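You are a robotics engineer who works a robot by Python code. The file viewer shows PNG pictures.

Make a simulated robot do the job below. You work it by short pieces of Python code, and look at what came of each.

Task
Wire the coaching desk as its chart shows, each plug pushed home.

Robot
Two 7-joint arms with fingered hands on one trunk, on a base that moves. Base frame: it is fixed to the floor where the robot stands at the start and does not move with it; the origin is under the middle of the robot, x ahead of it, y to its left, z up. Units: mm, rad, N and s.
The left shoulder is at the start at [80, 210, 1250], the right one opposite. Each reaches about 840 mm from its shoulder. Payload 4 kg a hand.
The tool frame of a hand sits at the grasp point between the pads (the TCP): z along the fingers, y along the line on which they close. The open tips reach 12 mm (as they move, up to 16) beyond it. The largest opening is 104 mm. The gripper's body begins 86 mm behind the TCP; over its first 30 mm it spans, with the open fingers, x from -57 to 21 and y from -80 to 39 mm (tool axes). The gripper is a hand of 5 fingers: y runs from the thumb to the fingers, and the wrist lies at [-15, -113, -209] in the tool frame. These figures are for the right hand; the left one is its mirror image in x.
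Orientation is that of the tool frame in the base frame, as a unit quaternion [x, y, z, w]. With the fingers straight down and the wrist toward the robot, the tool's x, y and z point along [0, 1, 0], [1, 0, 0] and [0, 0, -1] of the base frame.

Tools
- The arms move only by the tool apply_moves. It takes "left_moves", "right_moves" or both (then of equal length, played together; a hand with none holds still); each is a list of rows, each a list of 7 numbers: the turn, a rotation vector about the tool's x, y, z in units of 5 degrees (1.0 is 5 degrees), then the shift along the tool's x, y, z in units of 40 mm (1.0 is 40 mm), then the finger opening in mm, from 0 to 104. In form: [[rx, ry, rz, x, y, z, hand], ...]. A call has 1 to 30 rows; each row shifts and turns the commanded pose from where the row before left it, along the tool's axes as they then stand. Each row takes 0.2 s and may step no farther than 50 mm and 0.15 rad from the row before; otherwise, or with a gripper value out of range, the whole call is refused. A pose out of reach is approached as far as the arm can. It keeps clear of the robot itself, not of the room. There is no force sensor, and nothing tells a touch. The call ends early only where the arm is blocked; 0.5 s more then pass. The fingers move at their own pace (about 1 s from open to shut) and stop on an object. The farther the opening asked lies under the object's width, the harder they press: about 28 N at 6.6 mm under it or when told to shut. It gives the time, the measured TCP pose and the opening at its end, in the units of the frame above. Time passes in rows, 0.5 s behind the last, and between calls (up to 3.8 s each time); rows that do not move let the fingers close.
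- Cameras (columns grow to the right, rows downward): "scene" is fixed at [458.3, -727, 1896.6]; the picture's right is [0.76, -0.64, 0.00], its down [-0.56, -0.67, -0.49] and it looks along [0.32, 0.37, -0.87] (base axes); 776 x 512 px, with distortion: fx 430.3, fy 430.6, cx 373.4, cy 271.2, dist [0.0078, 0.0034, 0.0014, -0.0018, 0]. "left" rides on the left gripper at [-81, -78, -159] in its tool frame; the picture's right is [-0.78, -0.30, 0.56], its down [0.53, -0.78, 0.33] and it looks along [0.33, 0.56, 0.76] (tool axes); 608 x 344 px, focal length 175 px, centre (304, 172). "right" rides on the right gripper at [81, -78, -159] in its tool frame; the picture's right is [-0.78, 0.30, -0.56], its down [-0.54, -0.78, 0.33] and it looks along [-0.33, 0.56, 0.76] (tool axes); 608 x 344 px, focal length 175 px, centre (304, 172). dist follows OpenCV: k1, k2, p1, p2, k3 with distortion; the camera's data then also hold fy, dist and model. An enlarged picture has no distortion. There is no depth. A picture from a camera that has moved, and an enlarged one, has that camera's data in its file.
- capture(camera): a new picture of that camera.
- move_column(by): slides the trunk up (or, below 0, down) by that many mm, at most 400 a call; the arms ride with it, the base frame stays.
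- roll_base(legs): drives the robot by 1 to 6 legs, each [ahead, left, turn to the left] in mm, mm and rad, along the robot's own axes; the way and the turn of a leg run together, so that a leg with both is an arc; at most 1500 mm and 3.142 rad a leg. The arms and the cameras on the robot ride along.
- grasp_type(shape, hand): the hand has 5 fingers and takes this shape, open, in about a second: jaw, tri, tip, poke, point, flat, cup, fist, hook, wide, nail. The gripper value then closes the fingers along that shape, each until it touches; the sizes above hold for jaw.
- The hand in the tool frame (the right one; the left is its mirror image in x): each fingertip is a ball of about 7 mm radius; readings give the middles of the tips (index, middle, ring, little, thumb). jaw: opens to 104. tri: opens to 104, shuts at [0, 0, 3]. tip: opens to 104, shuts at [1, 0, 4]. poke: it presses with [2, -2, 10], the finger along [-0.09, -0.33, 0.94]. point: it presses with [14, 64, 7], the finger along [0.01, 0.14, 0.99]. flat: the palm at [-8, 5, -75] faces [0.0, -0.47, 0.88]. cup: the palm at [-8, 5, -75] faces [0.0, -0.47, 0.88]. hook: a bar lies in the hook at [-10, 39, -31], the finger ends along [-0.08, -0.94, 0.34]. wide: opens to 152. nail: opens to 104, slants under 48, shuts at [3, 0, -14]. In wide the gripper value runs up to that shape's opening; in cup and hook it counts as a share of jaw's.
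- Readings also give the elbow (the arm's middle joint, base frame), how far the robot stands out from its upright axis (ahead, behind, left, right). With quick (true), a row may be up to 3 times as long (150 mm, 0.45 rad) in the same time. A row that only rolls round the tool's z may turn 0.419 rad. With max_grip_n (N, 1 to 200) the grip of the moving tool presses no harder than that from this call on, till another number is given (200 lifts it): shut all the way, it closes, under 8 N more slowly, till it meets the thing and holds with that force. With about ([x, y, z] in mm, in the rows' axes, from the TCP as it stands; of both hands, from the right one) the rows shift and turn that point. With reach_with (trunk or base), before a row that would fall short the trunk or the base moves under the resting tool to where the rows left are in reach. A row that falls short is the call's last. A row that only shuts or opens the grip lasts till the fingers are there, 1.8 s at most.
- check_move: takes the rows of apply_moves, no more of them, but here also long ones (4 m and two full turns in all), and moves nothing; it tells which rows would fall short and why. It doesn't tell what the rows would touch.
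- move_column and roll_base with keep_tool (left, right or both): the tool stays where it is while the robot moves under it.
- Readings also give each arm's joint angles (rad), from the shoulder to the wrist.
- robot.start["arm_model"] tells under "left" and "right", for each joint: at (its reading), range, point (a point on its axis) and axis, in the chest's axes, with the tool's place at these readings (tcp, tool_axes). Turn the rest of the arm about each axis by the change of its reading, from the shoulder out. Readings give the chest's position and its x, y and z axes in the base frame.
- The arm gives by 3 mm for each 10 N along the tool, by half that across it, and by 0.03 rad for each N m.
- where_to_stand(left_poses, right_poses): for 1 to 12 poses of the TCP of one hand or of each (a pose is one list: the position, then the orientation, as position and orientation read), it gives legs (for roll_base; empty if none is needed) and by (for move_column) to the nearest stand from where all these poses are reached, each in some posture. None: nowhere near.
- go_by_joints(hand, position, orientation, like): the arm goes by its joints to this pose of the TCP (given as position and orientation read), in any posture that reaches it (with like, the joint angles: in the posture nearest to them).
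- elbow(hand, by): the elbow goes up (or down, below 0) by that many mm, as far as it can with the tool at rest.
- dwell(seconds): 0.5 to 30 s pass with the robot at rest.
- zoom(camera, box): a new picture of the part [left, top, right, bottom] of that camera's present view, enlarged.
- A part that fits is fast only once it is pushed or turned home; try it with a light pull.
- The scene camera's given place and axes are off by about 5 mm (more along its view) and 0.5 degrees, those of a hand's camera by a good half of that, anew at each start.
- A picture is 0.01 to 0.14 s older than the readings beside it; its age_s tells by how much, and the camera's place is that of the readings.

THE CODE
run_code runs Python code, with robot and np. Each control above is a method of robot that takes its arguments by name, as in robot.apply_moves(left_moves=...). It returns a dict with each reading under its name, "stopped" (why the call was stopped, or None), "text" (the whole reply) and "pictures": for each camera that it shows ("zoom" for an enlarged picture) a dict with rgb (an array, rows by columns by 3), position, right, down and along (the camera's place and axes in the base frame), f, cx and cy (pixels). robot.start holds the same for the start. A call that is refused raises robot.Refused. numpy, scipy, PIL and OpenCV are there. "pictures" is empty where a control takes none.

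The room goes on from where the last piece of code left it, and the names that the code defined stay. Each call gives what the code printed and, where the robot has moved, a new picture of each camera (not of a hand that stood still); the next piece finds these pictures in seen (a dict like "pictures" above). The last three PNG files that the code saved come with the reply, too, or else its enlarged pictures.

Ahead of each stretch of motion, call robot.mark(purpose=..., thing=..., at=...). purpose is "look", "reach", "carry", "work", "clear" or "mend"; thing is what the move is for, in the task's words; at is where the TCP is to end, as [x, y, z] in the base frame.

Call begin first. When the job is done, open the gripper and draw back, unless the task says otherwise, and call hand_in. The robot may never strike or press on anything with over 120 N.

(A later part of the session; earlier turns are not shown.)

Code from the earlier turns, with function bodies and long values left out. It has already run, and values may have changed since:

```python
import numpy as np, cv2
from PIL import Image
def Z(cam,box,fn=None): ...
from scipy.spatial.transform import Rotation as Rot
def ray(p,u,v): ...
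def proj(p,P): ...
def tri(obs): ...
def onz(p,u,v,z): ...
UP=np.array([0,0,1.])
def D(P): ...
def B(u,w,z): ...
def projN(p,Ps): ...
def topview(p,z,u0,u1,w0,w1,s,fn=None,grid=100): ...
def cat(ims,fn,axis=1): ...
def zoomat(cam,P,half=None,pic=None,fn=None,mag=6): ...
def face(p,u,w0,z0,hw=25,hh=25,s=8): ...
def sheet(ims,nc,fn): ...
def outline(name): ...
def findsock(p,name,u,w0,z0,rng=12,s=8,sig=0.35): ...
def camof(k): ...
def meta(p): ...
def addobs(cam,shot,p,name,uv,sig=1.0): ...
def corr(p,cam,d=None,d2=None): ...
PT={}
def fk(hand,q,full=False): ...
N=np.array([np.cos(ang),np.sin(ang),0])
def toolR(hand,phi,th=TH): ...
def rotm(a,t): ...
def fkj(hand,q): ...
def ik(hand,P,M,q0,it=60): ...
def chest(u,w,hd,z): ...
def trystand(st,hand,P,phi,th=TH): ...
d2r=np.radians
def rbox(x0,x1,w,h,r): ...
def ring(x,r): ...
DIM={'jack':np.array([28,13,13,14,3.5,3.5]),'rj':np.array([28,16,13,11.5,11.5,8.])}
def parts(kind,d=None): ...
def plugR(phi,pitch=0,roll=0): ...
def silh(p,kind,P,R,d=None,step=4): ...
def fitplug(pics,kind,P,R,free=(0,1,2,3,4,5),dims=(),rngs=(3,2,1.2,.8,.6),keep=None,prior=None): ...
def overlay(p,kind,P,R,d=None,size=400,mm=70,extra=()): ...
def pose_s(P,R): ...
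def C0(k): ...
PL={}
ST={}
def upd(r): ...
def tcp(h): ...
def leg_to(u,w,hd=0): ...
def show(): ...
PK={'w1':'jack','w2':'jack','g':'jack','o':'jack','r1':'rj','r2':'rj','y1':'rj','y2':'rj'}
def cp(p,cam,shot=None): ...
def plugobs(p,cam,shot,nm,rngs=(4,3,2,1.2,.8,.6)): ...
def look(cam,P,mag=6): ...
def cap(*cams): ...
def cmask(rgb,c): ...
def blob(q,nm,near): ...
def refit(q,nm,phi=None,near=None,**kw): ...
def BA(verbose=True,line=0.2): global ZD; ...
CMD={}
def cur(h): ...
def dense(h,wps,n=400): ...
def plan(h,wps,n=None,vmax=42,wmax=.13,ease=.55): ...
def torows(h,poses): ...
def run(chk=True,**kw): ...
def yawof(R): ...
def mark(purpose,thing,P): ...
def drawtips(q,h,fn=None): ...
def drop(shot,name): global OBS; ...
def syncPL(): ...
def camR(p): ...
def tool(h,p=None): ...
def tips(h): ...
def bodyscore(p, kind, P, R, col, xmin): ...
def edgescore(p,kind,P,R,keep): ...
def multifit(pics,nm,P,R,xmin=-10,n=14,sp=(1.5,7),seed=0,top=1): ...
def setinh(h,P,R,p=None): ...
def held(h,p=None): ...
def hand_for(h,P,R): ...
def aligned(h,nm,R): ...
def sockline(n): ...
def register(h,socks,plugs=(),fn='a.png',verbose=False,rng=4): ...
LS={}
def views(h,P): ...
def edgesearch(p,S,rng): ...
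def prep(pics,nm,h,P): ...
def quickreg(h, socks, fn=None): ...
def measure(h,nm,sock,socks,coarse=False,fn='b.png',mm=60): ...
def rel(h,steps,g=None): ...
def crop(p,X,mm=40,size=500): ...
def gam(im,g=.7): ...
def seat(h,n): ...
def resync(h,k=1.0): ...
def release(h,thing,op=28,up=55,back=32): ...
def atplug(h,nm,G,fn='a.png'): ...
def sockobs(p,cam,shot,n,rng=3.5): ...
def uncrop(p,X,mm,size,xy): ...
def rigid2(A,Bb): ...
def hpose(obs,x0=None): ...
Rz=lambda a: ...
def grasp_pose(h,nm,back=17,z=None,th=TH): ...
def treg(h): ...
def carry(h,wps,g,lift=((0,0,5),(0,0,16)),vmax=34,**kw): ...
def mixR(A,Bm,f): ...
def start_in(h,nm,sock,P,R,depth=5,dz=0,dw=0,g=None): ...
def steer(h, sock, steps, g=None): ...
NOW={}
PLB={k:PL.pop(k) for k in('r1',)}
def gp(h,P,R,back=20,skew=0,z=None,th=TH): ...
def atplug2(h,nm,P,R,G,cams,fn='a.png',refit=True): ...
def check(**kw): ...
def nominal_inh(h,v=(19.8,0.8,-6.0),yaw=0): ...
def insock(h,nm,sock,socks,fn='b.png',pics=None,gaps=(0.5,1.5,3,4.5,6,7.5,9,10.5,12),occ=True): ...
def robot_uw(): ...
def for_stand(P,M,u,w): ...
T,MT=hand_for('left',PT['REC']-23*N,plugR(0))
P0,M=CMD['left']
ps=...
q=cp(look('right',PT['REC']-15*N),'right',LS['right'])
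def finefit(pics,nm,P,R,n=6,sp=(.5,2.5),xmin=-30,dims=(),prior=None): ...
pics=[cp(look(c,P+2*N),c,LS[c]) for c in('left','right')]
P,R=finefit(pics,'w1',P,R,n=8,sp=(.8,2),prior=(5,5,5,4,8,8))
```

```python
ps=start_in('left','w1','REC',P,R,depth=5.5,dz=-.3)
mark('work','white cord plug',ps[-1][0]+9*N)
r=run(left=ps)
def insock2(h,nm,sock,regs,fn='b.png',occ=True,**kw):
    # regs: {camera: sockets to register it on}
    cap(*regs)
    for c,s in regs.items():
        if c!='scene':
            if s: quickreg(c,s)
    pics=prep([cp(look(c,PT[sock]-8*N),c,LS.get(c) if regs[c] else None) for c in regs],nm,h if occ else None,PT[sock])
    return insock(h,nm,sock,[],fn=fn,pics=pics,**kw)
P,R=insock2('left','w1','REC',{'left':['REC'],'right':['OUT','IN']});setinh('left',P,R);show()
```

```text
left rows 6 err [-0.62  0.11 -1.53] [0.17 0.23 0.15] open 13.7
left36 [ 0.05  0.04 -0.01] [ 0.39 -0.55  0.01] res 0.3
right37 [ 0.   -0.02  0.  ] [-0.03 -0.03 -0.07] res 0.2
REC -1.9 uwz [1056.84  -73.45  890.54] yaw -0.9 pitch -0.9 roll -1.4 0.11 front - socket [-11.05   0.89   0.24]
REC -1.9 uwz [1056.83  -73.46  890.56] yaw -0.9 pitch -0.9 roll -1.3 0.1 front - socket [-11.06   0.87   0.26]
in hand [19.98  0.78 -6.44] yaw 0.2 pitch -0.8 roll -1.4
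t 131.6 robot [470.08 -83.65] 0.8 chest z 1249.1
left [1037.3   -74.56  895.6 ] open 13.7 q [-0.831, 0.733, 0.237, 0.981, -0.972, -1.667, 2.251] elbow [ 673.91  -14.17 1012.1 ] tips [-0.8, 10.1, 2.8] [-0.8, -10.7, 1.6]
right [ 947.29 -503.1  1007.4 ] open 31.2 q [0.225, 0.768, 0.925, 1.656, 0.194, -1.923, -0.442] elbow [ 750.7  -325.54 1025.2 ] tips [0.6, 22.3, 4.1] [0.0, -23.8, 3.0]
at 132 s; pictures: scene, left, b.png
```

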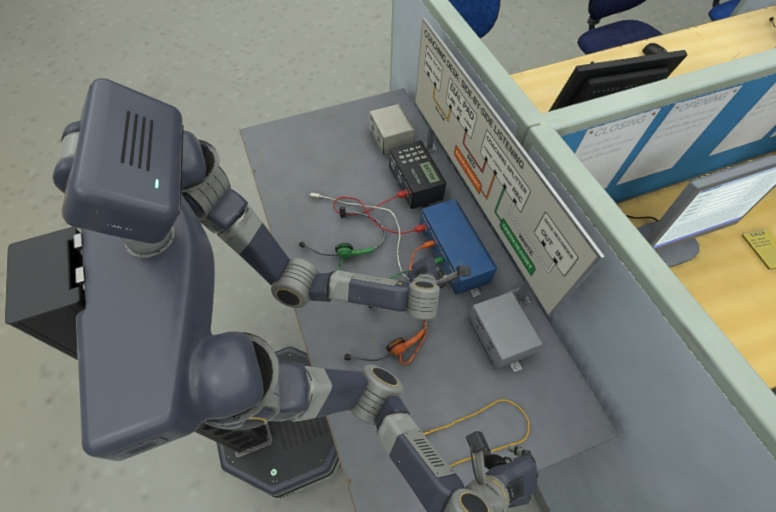

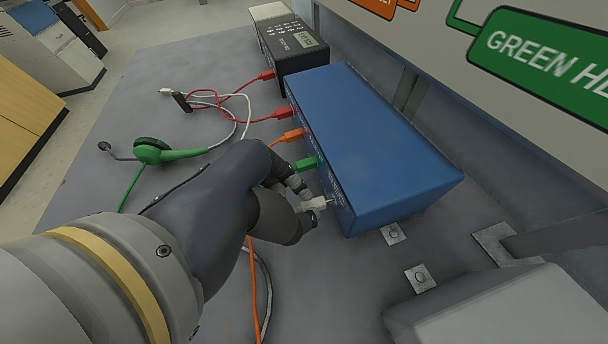

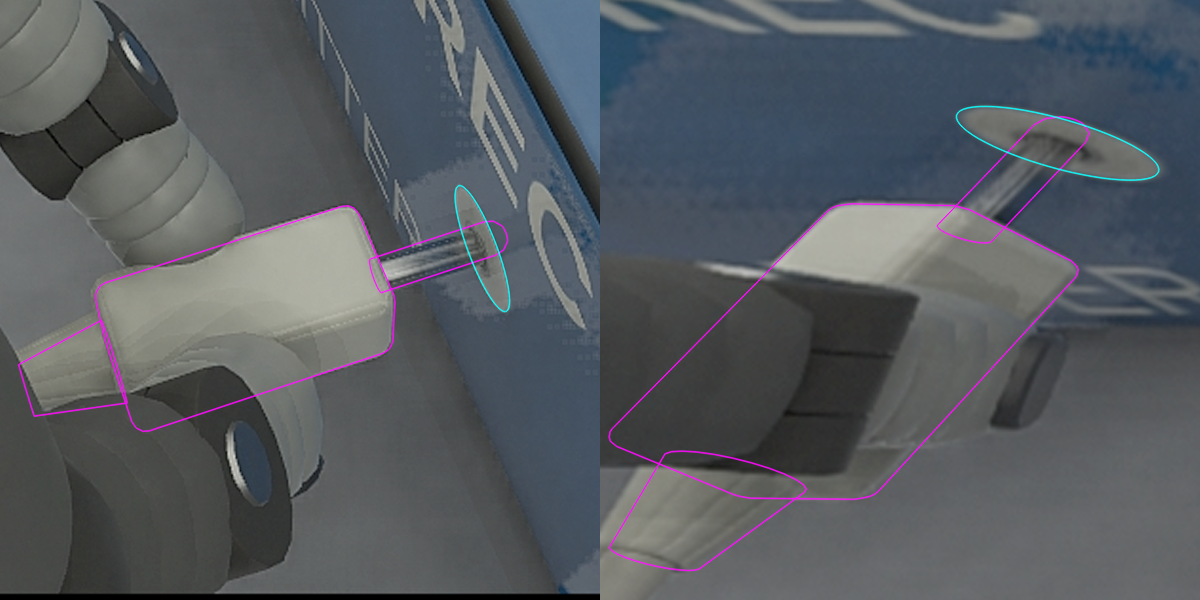

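```python
r=run(left=steer('left','REC',[(2,-1,-.3,.5),(6,-1.5,-.5,1.5),(10,-1.7,-.5,2.3),(13.5,-1.8,-.5,3),(16,-1.8,-.5,3),(17.5,-1.8,-.5,3)]))
P,R=insock2('left','w1','REC',{'left':[],'right':['OUT','IN'],'scene':[]},gaps=(.5,1.5,3));setinh('left',P,R);show()
sheet([gam(crop(cp(look(c,PT['REC']),c),PT['REC']-5*N,36)) for c in('left','right','scene')],3,'a.png')
```

```text
left rows 6 err [-4.23  0.76 -0.93] [0.21 0.54 0.33] open 11.8
right38 [-0.03  0.01 -0.02] [0.01 0.18 0.03] res 0.1
REC -2.41 uwz [1067.48  -75.01  890.96] yaw 0.4 pitch -0.3 roll 17.9 0.15 front - socket [-0.4  -0.68  0.66]
REC -2.36 uwz [1066.97  -75.29  891.22] yaw 0.2 pitch -0.1 roll 16.4 0.15 front - socket [-0.91 -0.96  0.92]
in hand [17.52  1.42 -4.23] yaw -1.8 pitch -0.0 roll 17.7
t 133.1 robot [469.89 -83.72] 0.8 chest z 1248.9
left [1051.2   -75.87  895.7 ] open 11.8 q [-0.799, 0.82, 0.241, 0.831, -0.986, -1.662, 2.327] elbow [ 690.24  -25.02 1031.8 ] tips [-0.8, 10.1, 2.8] [0.8, -8.7, 0.7]
right [ 945.96 -502.95 1007.8 ] open 31.2 q [0.225, 0.77, 0.923, 1.651, 0.192, -1.92, -0.442] elbow [ 753.25 -320.88 1023.7 ] tips [0.6, 22.3, 4.1] [0.0, -23.8, 3.0]
at 133 s; pictures: scene, left, b.png, a.png
```

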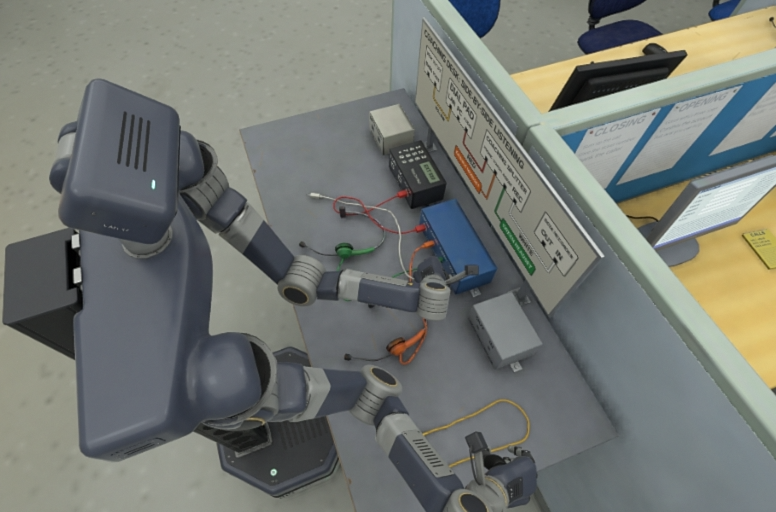

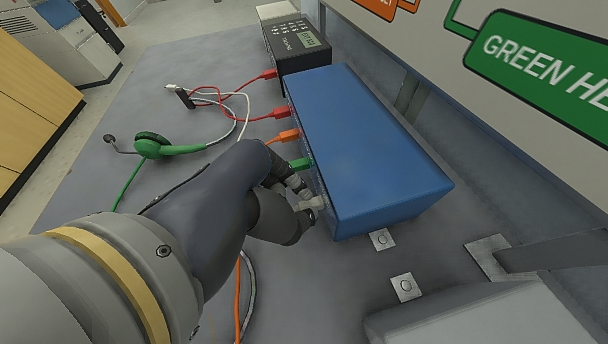

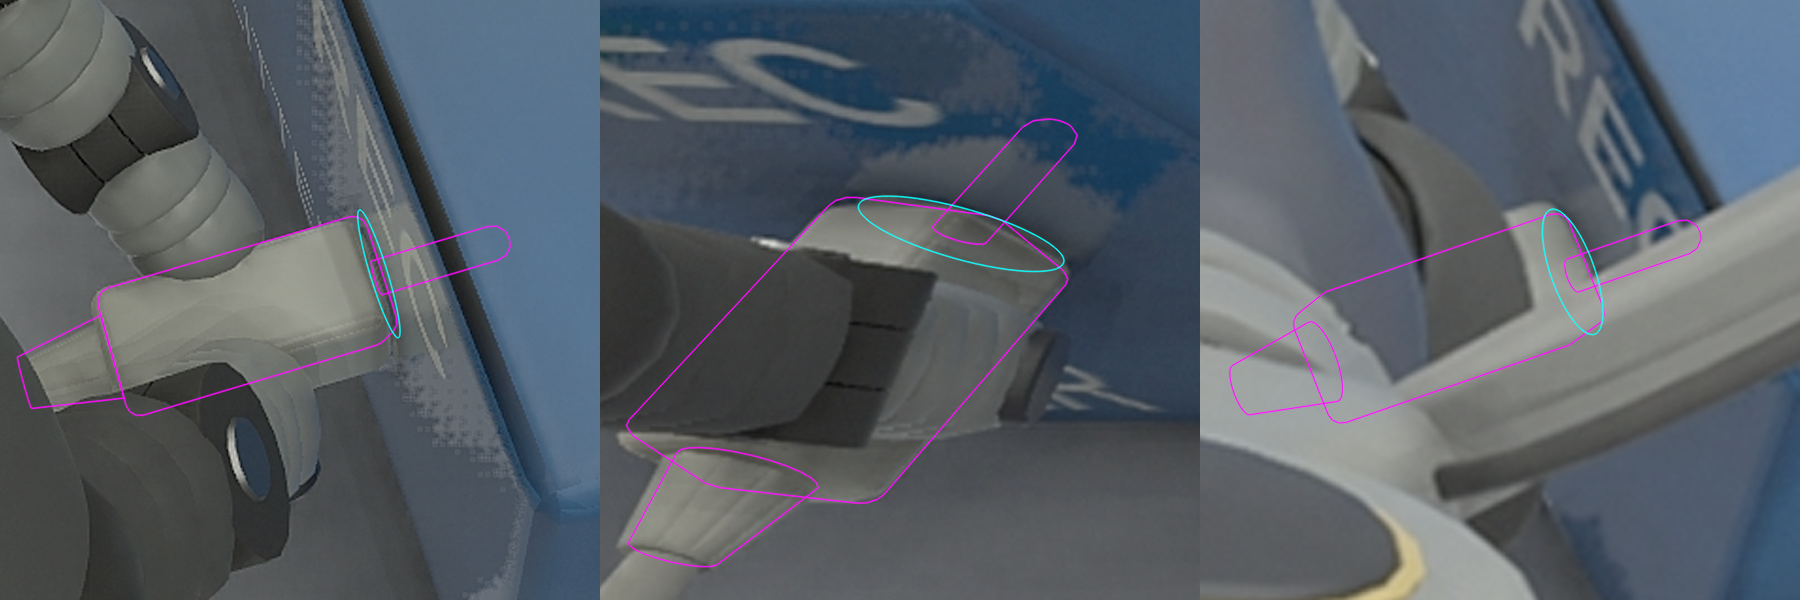

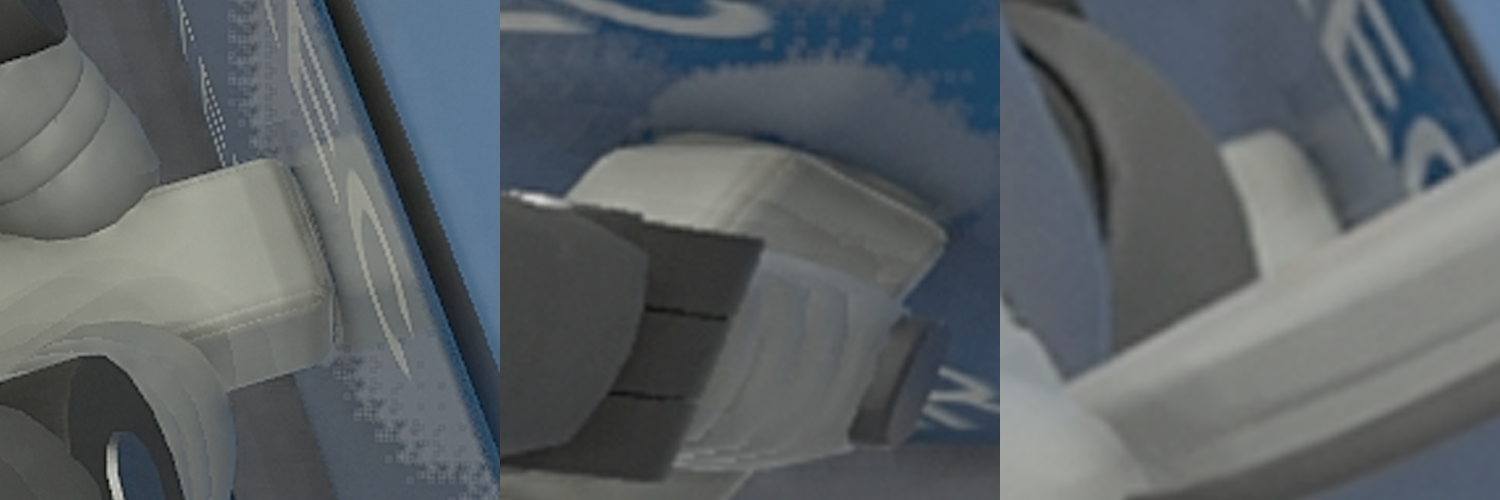

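```python
r=run(left=steer('left','REC',[(2,0,0,0),(2,0,0,0),(-2,.4,0,-1.2),(-6,.8,0,-2.5),(-8.5,.9,0,-3)]))
P,R=insock2('left','w1','REC',{'left':[],'right':['OUT','IN']},gaps=(.5,1.5,3));show()
sheet([gam(crop(cp(look(c,PT['REC']),c),PT['REC']-5*N,36)) for c in('left','right')],2,'a.png')
```

```text
left rows 5 err [ 2.03 -0.58 -1.53] [0.15 0.37 0.17] open 11.6
right39 [ 0.08 -0.02  0.06] [-0.11 -0.49 -0.04] res 0.3
REC -1.8 uwz [1067.45  -74.66  890.93] yaw -0.3 pitch 0.6 roll -1.3 0.09 front - socket [-0.44 -0.32  0.63]
REC -1.8 uwz [1067.45  -74.65  890.93] yaw -0.3 pitch 0.6 roll -1.3 0.1 front - socket [-0.44 -0.32  0.63]
t 134.5 robot [470.33 -83.77] 0.8 chest z 1249.1
left [1048.96  -76.15  895.1 ] open 11.6 q [-0.81, 0.77, 0.234, 0.918, -0.974, -1.642, 2.267] elbow [ 679.89  -19.43 1021.1 ] tips [-0.8, 10.1, 2.8] [-0.9, -10.0, 1.1]
right [ 947.66 -502.96 1008.3 ] open 31.2 q [0.225, 0.77, 0.925, 1.655, 0.194, -1.922, -0.442] elbow [ 755.73 -325.62 1023.6 ] tips [0.6, 22.3, 4.1] [0.0, -23.8, 3.0]
at 134 s; pictures: scene, left, b.png, a.png
```

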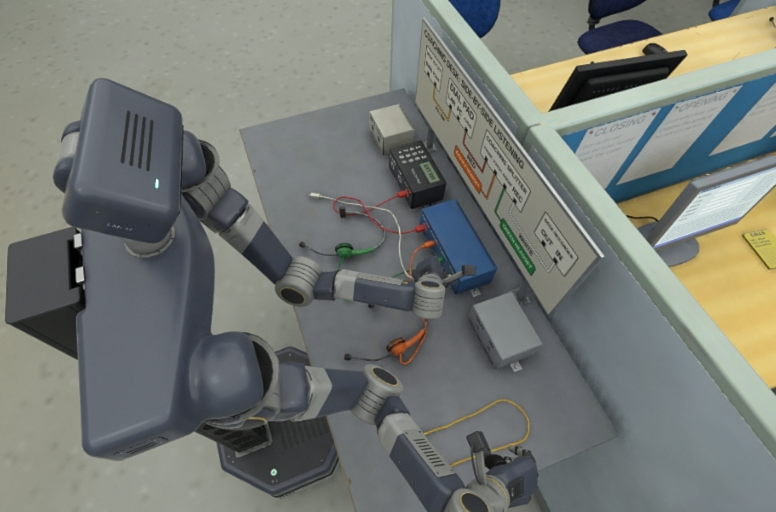

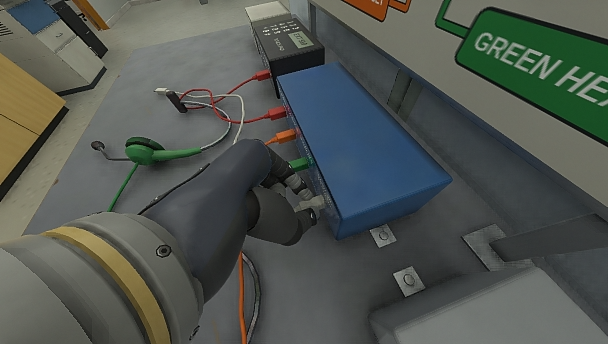

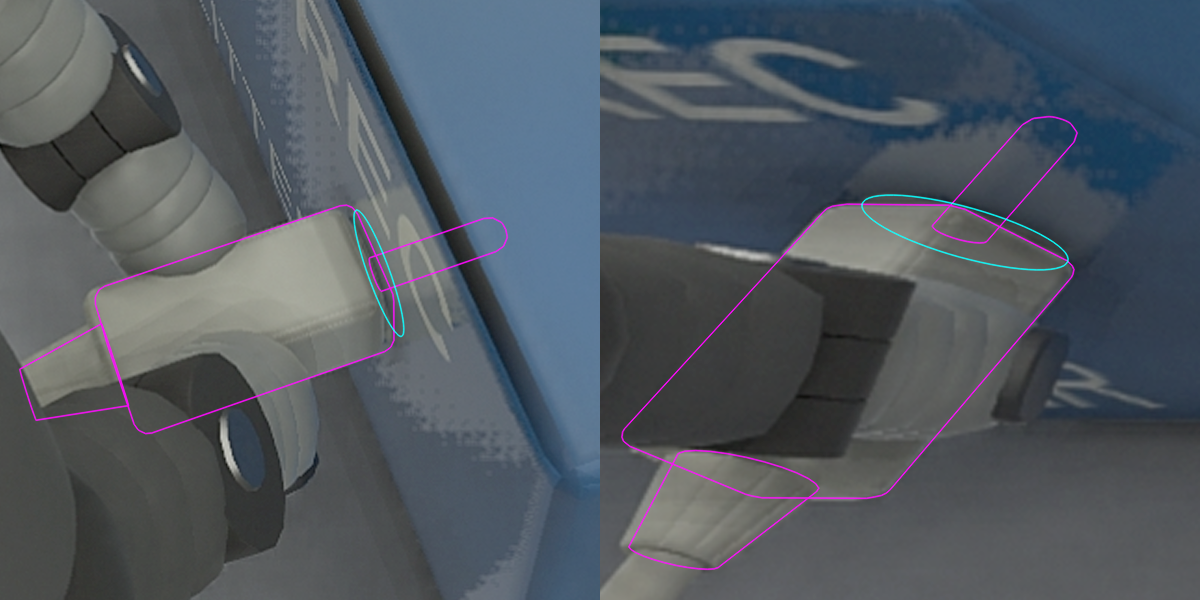

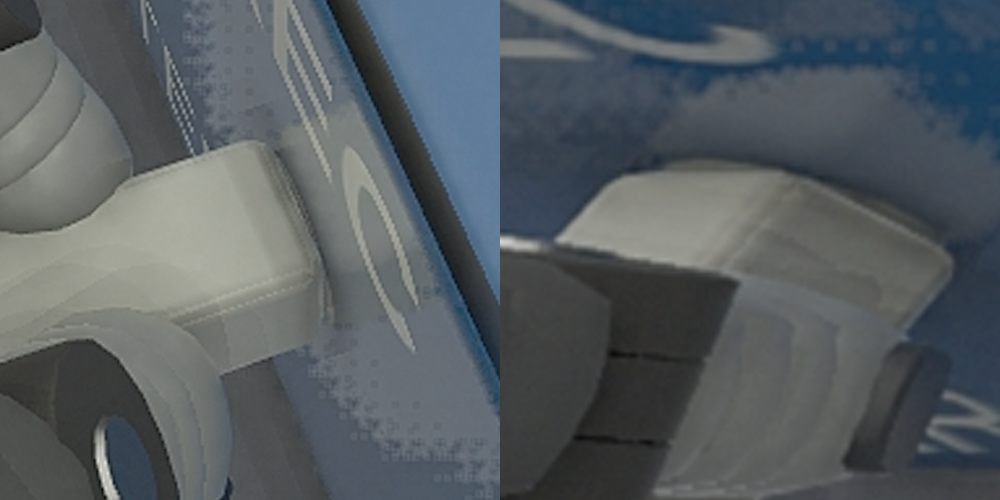

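```python
r=release('left','white cord plug',op=28,up=65,back=30);resync('left',.8)
P,R=insock2('left','w1','REC',{'left':[],'right':['OUT','IN'],'scene':[]},gaps=(.5,1.5,3),occ=False)
PLB['w2']=PL.pop('w2',None)
c=B(808,348,856.4);pics=[cp(look('scene',c),'scene'),cp(look('left',c),'left')]
Rn=plugR(d2r(150));Pn=c+Rn@[14,0,0]
Pn,Rn,d,e=fitplug(pics[:1],'jack',Pn,Rn,free=(0,1,5),rngs=(5,4,3,2,1.2,.8,.6));print(pose_s(Pn,Rn),e)
sheet([gam(overlay(p,'jack',Pn,Rn,size=600,mm=70)) for p in pics],2,'a.png')
X=B(890,280,865);sheet([gam(crop(cp(look(c_,X,4),c_),X,220,650)) for c_ in('scene','left')],2,'c.png')
```

```text
left rows 6 err [ 0.94 -2.05  0.87] [0.07 0.33 0.01] open 28.4
left resync [ 1.23 -1.75  0.24] [0.05 0.39 0.06]
right40 [ 0.07 -0.03  0.05] [-0.14 -0.4  -0.08] res 0.3
REC -4.17 uwz [1067.21  -74.87  891.06] yaw -0.2 pitch 0.2 roll -1.5 0.08 front - socket [-0.68 -0.54  0.76]
REC -4.17 uwz [1067.22  -74.87  891.06] yaw -0.2 pitch 0.2 roll -1.6 0.1 front - socket [-0.67 -0.53  0.76]
uwz [798.09 356.85 856.4 ] yaw 150.4 pitch -0.0 roll 0.0 0.13
at 137 s; pictures: scene, left, b.png, a.png, c.png
```

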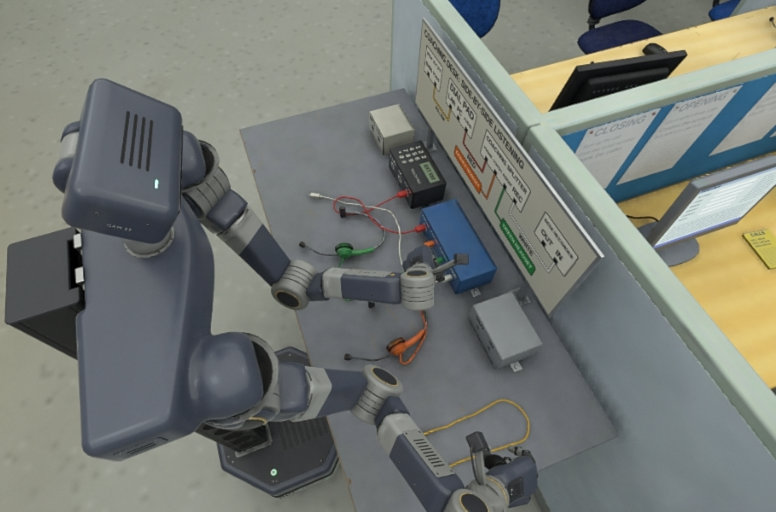

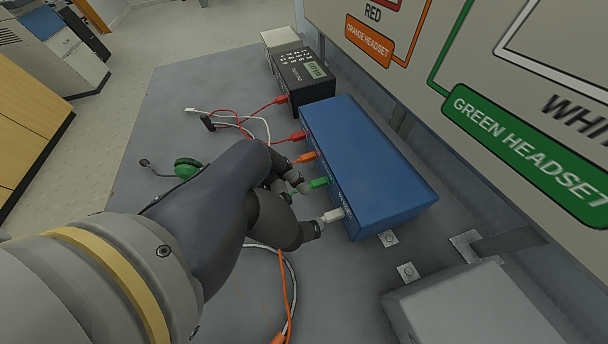

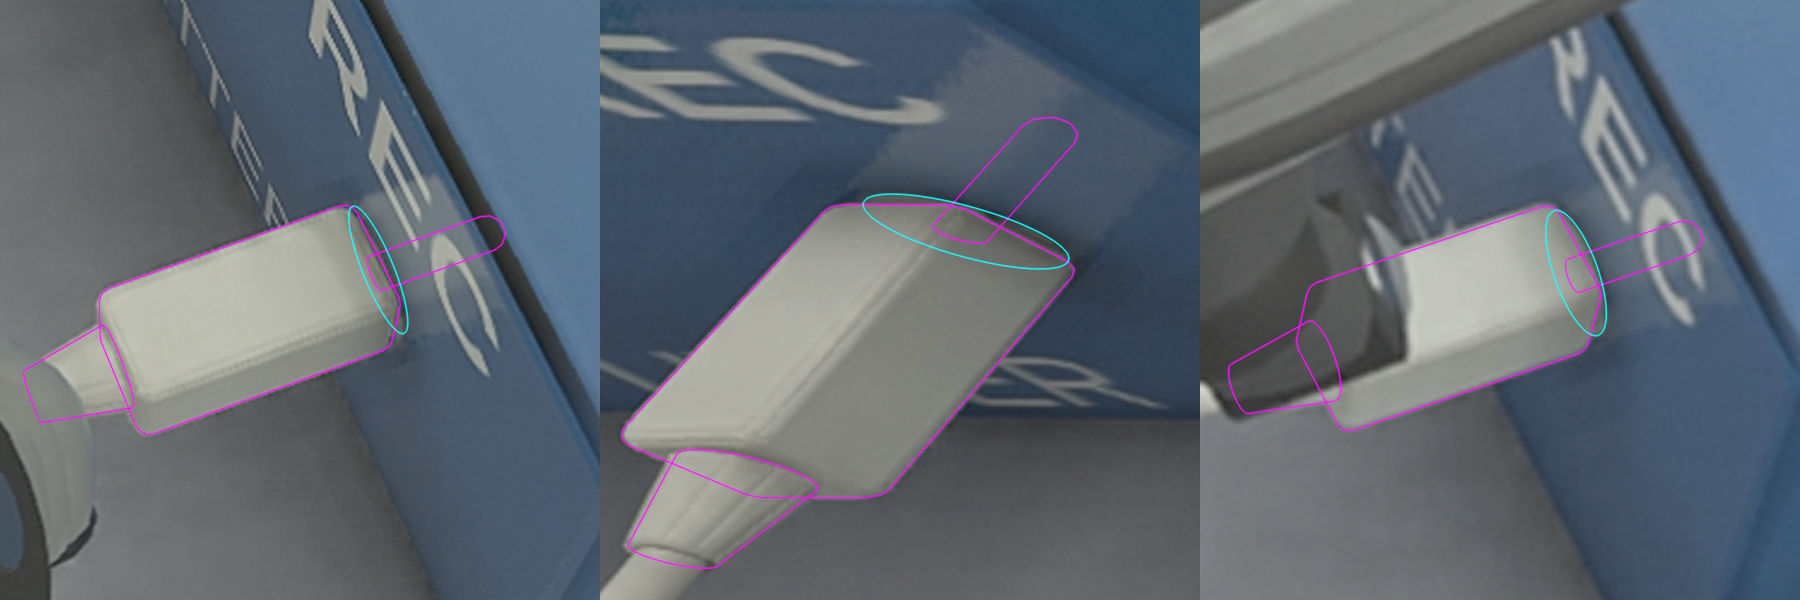

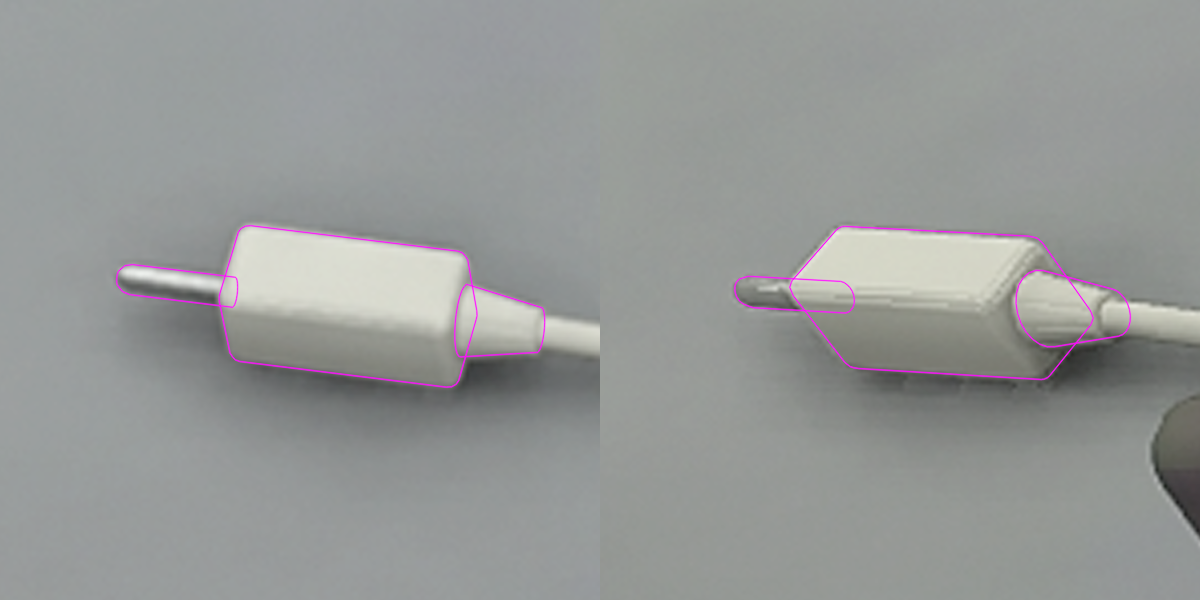

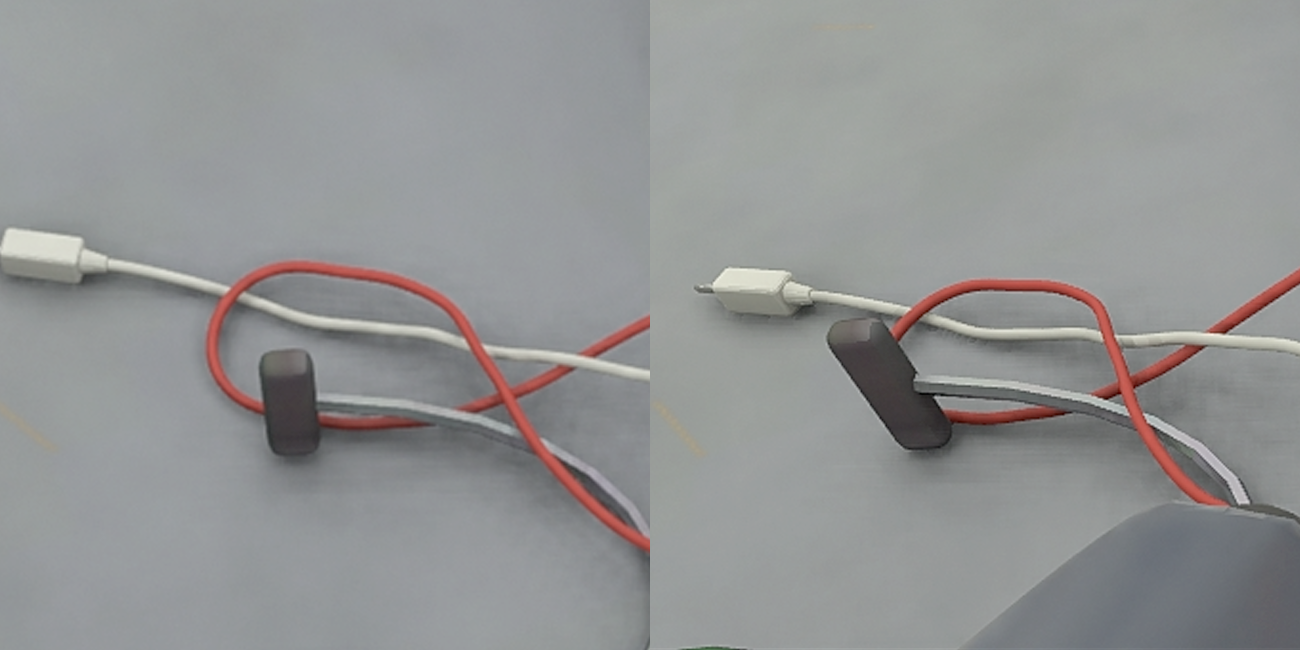

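```python
NOW['w2']=(Pn,Rn)
Gw,Mw=gp('right',Pn,Rn,18)
for st in[(470,110,0,1250),(460,170,0,1250)]:
  for nm,h,P,ph in [('pick','right',Gw,150.4),('out','right',B(905,405,880),105),('up','right',B(930,330,1020),80),('IN','right',B(1050,-287,895),0),('park','left',B(st[0]+400,st[1]+520,1030),-100)]:
    print(st[1],nm,*trystand(st,h,P,d2r(ph)))
resync('right',.8)
SU,SW=465,140
Tr,Mr=for_stand(Gw+B(0,0,120),Mw,SU,SW)
Tl,Ml=for_stand(B(SU+400,SW+520,1030),toolR('left',d2r(-100)),SU,SW)
P0,M0=CMD['left']
pl=plan('left',[(P0+B(-40,130,65),mixR(M0,Ml,.25),28),(Tl,Ml,30)],n=18)
P0,M0=CMD['right']
pr_=plan('right',[(P0+B(-90,300,15),mixR(M0,Mr,.45),30),(Tr,Mr,28)],n=19)
pr_=[(P0,M0,31)]*2+pr_
check(left=pl,right=pr_)
```

```text
110 pick [-0.33  0.6  -0.71  1.16  0.93 -1.03 -0.04] 0.0 [699.86 -60.01 994.91]
110 out [-0.67  0.66 -0.45  1.06  0.08 -0.89  1.04] 0.0 [ 686.17    0.55 1003.58]
110 up [-0.71  0.73 -0.32  1.46 -0.22 -1.48  1.32] 0.0 [ 691.57   17.3  1014.24]
110 IN [ 0.09  0.44  0.15  1.4  -0.61 -1.24  1.53] 0.0 [ 656.36 -105.55  970.76]
110 park [ 1.4   1.06 -0.68  1.02  1.45 -1.79 -0.56] 0.0 [ 577.2   573.57 1089.78]
170 pick [-0.12  0.51 -0.76  1.3   0.95 -1.13 -0.13] 0.0 [671.63 -36.69 981.99]
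170 out [-0.5   0.54 -0.48  1.26  0.14 -0.94  0.91] 0.0 [663.01  19.08 984.04]
170 up [-0.55  0.63 -0.35  1.63 -0.15 -1.51  1.22] 0.0 [678.45  39.84 997.48]
170 IN [ 0.21  0.52  0.19  1.29 -0.56 -1.13  1.41] 0.0 [667.23 -62.32 980.83]
170 park [ 1.4   1.06 -0.68  1.02  1.45 -1.79 -0.56] 0.0 [ 567.2   633.57 1089.78]
right resync [-0.66 -2.41 -0.8 ] [0.15 0.04 0.01]
check 21 rows: every row is in reach
at 137 s; pictures: scene
```

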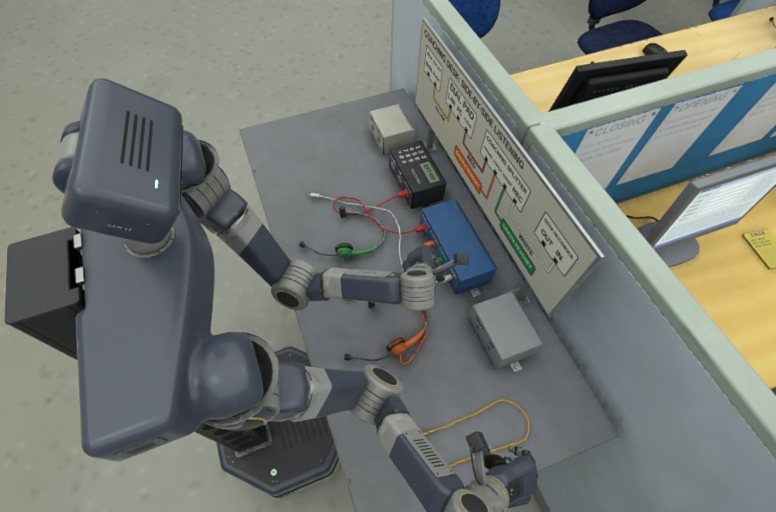

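```python
mark('reach','white cord second plug',Gw)
r=run(left=pl,right=pr_);show()
if not r.get('stopped') and np.linalg.norm(tcp('right')[0]-Tr)<10:
    r=upd(robot.roll_base(legs=[leg_to(SU,SW)]));CMD.clear();show()
```

```text
left rows 21 err [-0.81  2.86 -2.5 ] [-0.12 -0.18  0.13] open 30.0
right rows 21 err [ 2.66  1.85 -2.05] [-0.11 -0.08  0.13] open 29.3
t 142.1 robot [470.11 -83.74] 0.8 chest z 1249.2
left [ 861.55  444.98 1027.5 ] open 30.0 q [1.169, 0.979, -0.12, 1.009, 1.007, -2.021, -0.654] elbow [ 636.25  345.39 1064.6 ] tips [-0.4, 22.3, 4.2] [0.7, -22.9, 3.5]
right [820.08 130.26 979.1 ] open 29.3 q [-0.597, 0.627, -0.147, 1.452, 0.686, -1.496, 0.021] elbow [ 685.45 -207.48  992.7 ] tips [0.0, 21.6, 4.4] [0.6, -22.6, 2.2]
t 144.6 robot [470.   132.17] -0.2 chest z 1248.3
left [ 865.61  657.95 1028.3 ] open 30.0 q [1.169, 0.979, -0.12, 1.009, 1.007, -2.021, -0.654] elbow [ 636.21  559.09 1064.9 ] tips [-0.4, 22.3, 4.2] [0.7, -22.9, 3.5]
right [818.81 343.83 979.3 ] open 29.3 q [-0.597, 0.627, -0.147, 1.454, 0.686, -1.497, 0.021] elbow [682.54   6.77 990.7 ] tips [0.0, 21.6, 4.4] [0.6, -22.6, 2.2]
at 145 s; pictures: scene, right, left
```

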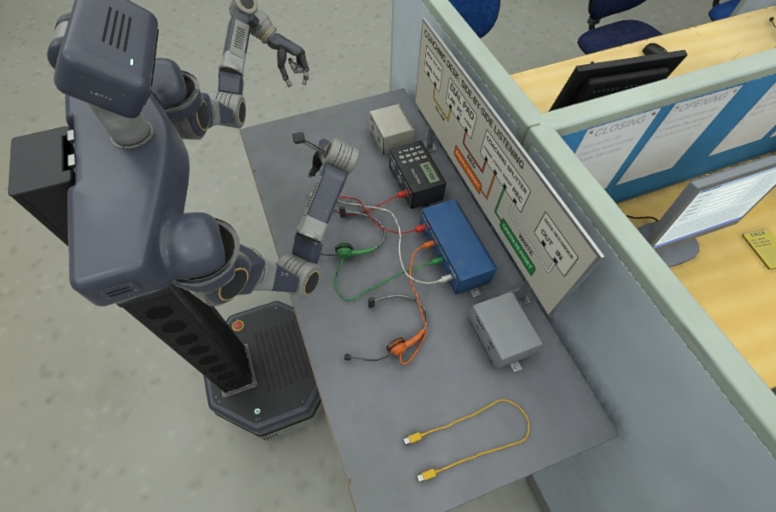

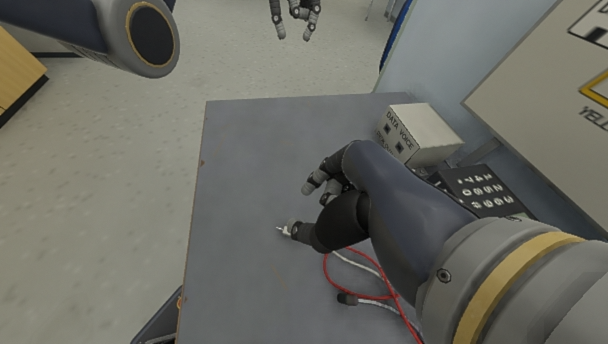

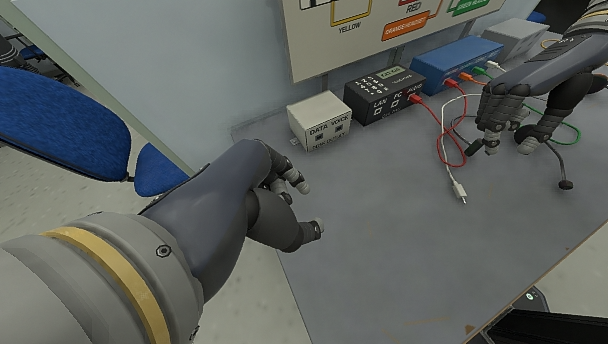

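```python
cap('left','right','scene');resync('right');resync('left')
q=cp(look('left',Pn),'left');P,R,d,e=fitplug([q],'jack',Pn,Rn,free=(0,1,5),rngs=(3,2,1.2,.8,.6));print(pose_s(P,R))
G,M=gp('right',Pn,Rn,18)
ps=plan('right',[(G+B(0,0,35),M,28),(G+2*UP,M,26)],n=6)
if check(right=ps):
    r=run(right=ps);show()
    P2,R2=atplug2('right','w2',Pn,Rn,G,['right','left'])
```

```text
uwz [798.2  357.19 856.4 ] yaw 149.1 pitch -0.0 roll 0.0
check 6 rows: every row is in reach
right rows 6 err [-0.54 -0.55 -0.05] [-0.04 -0.08 -0.2 ] open 26.8
t 146.6 robot [470.13 132.11] -0.2 chest z 1248.3
left [ 865.77  657.79 1028.2 ] open 30.0 q [1.169, 0.979, -0.12, 1.009, 1.007, -2.021, -0.656] elbow [ 636.21  559.09 1064.9 ] tips [-0.4, 22.3, 4.2] [0.7, -22.9, 3.5]
right [814.87 346.44 863.1 ] open 26.8 q [-0.606, 0.473, -0.157, 1.258, 0.707, -1.216, -0.187] elbow [646.78 -15.68 972.1 ] tips [-0.2, 21.2, 5.0] [0.5, -21.5, 2.8]
cam [ 0.49 -0.11  3.45] tcp [-0.54 -0.55  1.95]
seen from hand uwz [799.56 356.17 856.4 ] yaw 150.0 pitch -0.0 roll 0.0 0.13 shift [ 1.48 -0.67  0.  ]
at 147 s; pictures: scene, right, a.png
```

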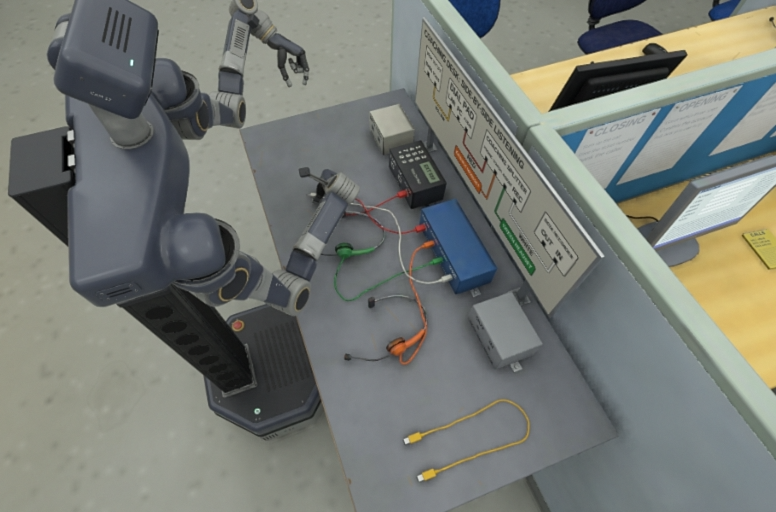

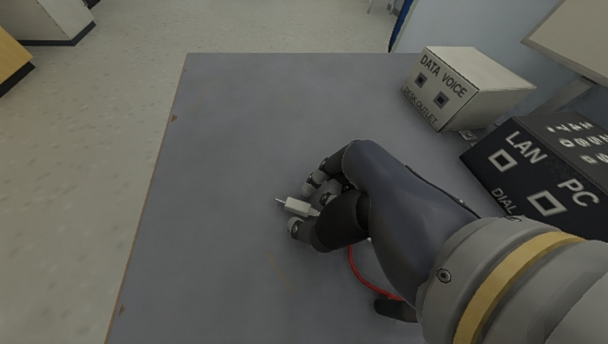

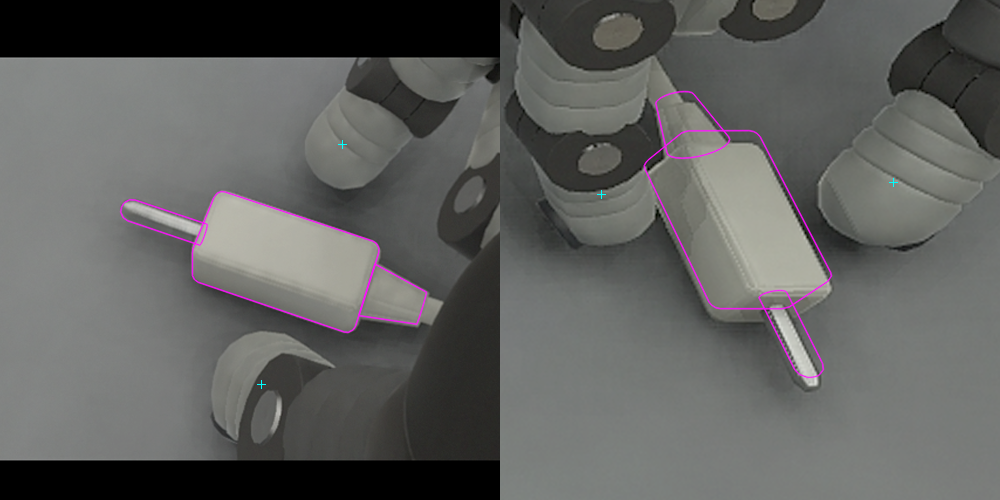

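```python
P0,M=CMD['right'];c=B(.5,-.3,-3.1)
r=run(right=[(P0+.7*c,M,20),(P0+c,M,12),(P0+c,M,4)]);print(ST['right_fingertips'][0],ST['right_fingertips'][4])
cap('right');Image.fromarray(look('right',G)['rgb']).save('a.png')
ps=carry('right',[(B(868,392,874),toolR('right',d2r(122)),4),(B(955,403,880),toolR('right',d2r(90)),4)],4,lift=((0,1,5),),vmax=25)
mark('carry','white cord second plug',PT['IN']-43*N+6*UP)
if check(right=ps):
    r=run(right=ps);show();cap('left','scene','right')
    X=B(930,260,865);sheet([gam(crop(cp(look(c_,X,3),c_),X,380,700)) for c_ in('scene','left')],2,'c.png')
```

```text
right rows 3 err [ 0.02  0.35 -0.35] [-0.11  0.04 -0.06] open 14.2
[0.9, 11.1, 1.7] [1.1, -9.7, 2.2]
check 12 rows: every row is in reach
right rows 12 err [-3.02  2.35 -1.  ] [-0.05  0.11  0.14] open 14.2
t 151.0 robot [470.13 132.11] -0.2 chest z 1248.3
left [ 865.87  657.83 1028.2 ] open 30.0 q [1.169, 0.979, -0.12, 1.011, 1.007, -2.023, -0.654] elbow [ 634.64  558.73 1064.7 ] tips [-0.4, 22.3, 4.2] [0.7, -22.9, 3.5]
right [951.98 405.35 879.  ] open 14.2 q [-0.869, 0.67, -0.054, 1.014, -0.26, -0.923, 1.173] elbow [ 658.52   49.73 1000.2 ] tips [0.9, 11.1, 1.7] [1.7, -11.4, 1.4]
at 151 s; pictures: scene, right, a.png, c.png
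```

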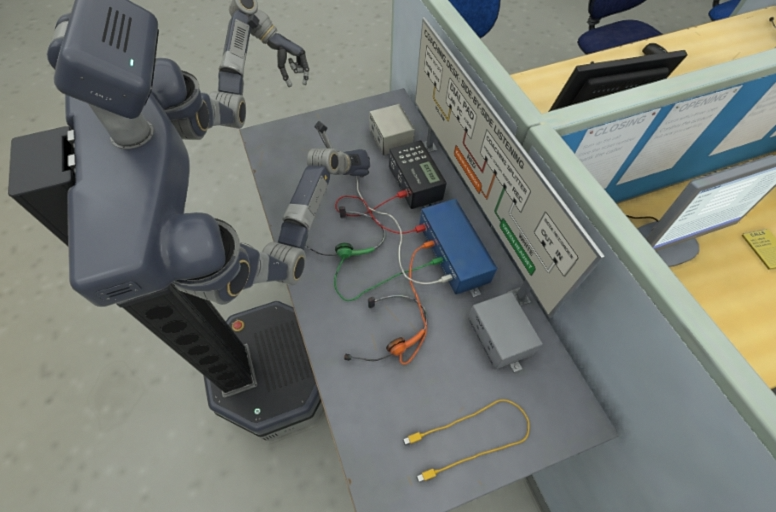

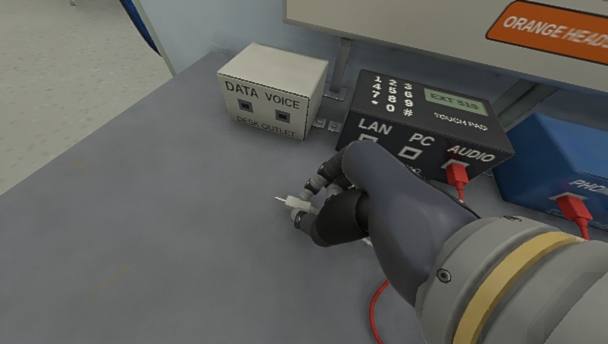

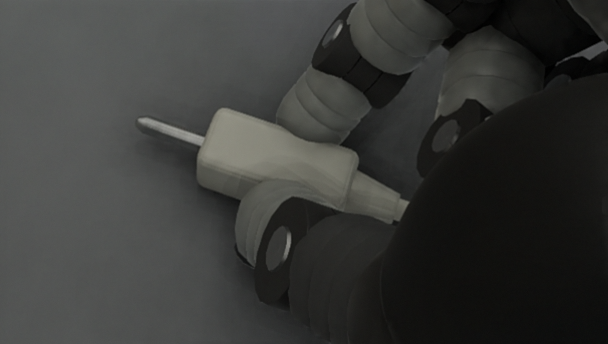

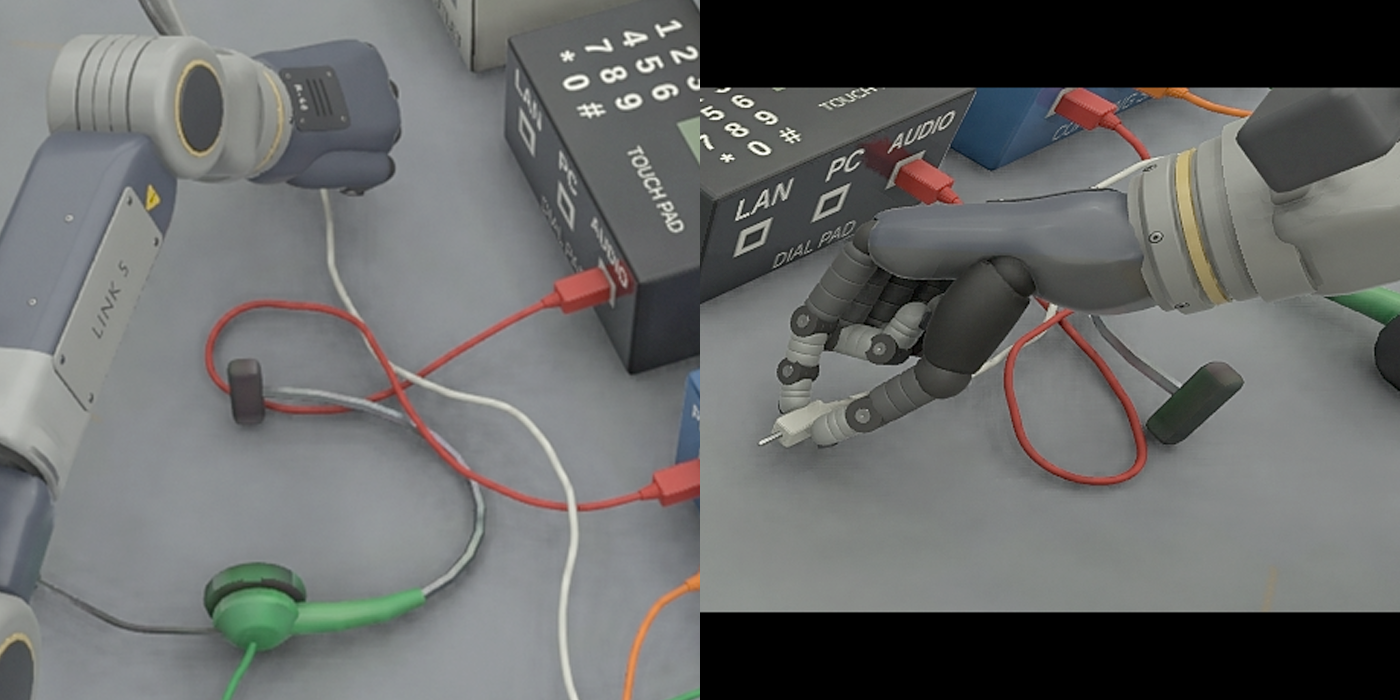

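```python
nominal_inh('right',(20,.8,-6));resync('right',.5)
T,M=hand_for('right',PT['IN']-24*N,plugR(0))
tr=lambda a:toolR('right',d2r(a))
ps1=plan('right',[(B(992,410,915),tr(88),4),(B(998,375,1010),tr(85),4),(B(985,230,1130),tr(70),4)],vmax=32)
if check(right=ps1):
    r=run(right=ps1);show();cap('left','scene','right')
    X=B(930,150,900);sheet([gam(crop(cp(look(c_,X,2),c_),X,560,700)) for c_ in('scene','left')],2,'c.png')
```

```text
right resync [-2.33  2.08  0.03] [-0.04  0.2  -0.  ]
check 14 rows: every row is in reach
right rows 14 err [-2.11 -1.08  1.3 ] [ 0.23 -0.56  0.4 ] open 10.9
t 154.2 robot [470.13 132.11] -0.2 chest z 1248.3
left [ 865.74  657.89 1028.2 ] open 30.0 q [1.169, 0.979, -0.12, 1.009, 1.007, -2.021, -0.656] elbow [ 638.48  563.65 1065.9 ] tips [-0.4, 22.3, 4.2] [0.7, -22.9, 3.5]
right [ 982.89  228.92 1131.3 ] open 10.9 q [-0.703, 0.883, 0.026, 1.674, -0.339, -1.772, 0.993] elbow [ 714.59   64.4  1042.7 ] tips [1.5, 11.0, 2.3] [1.7, -11.4, 1.4]
at 155 s; pictures: scene, right, c.png
```

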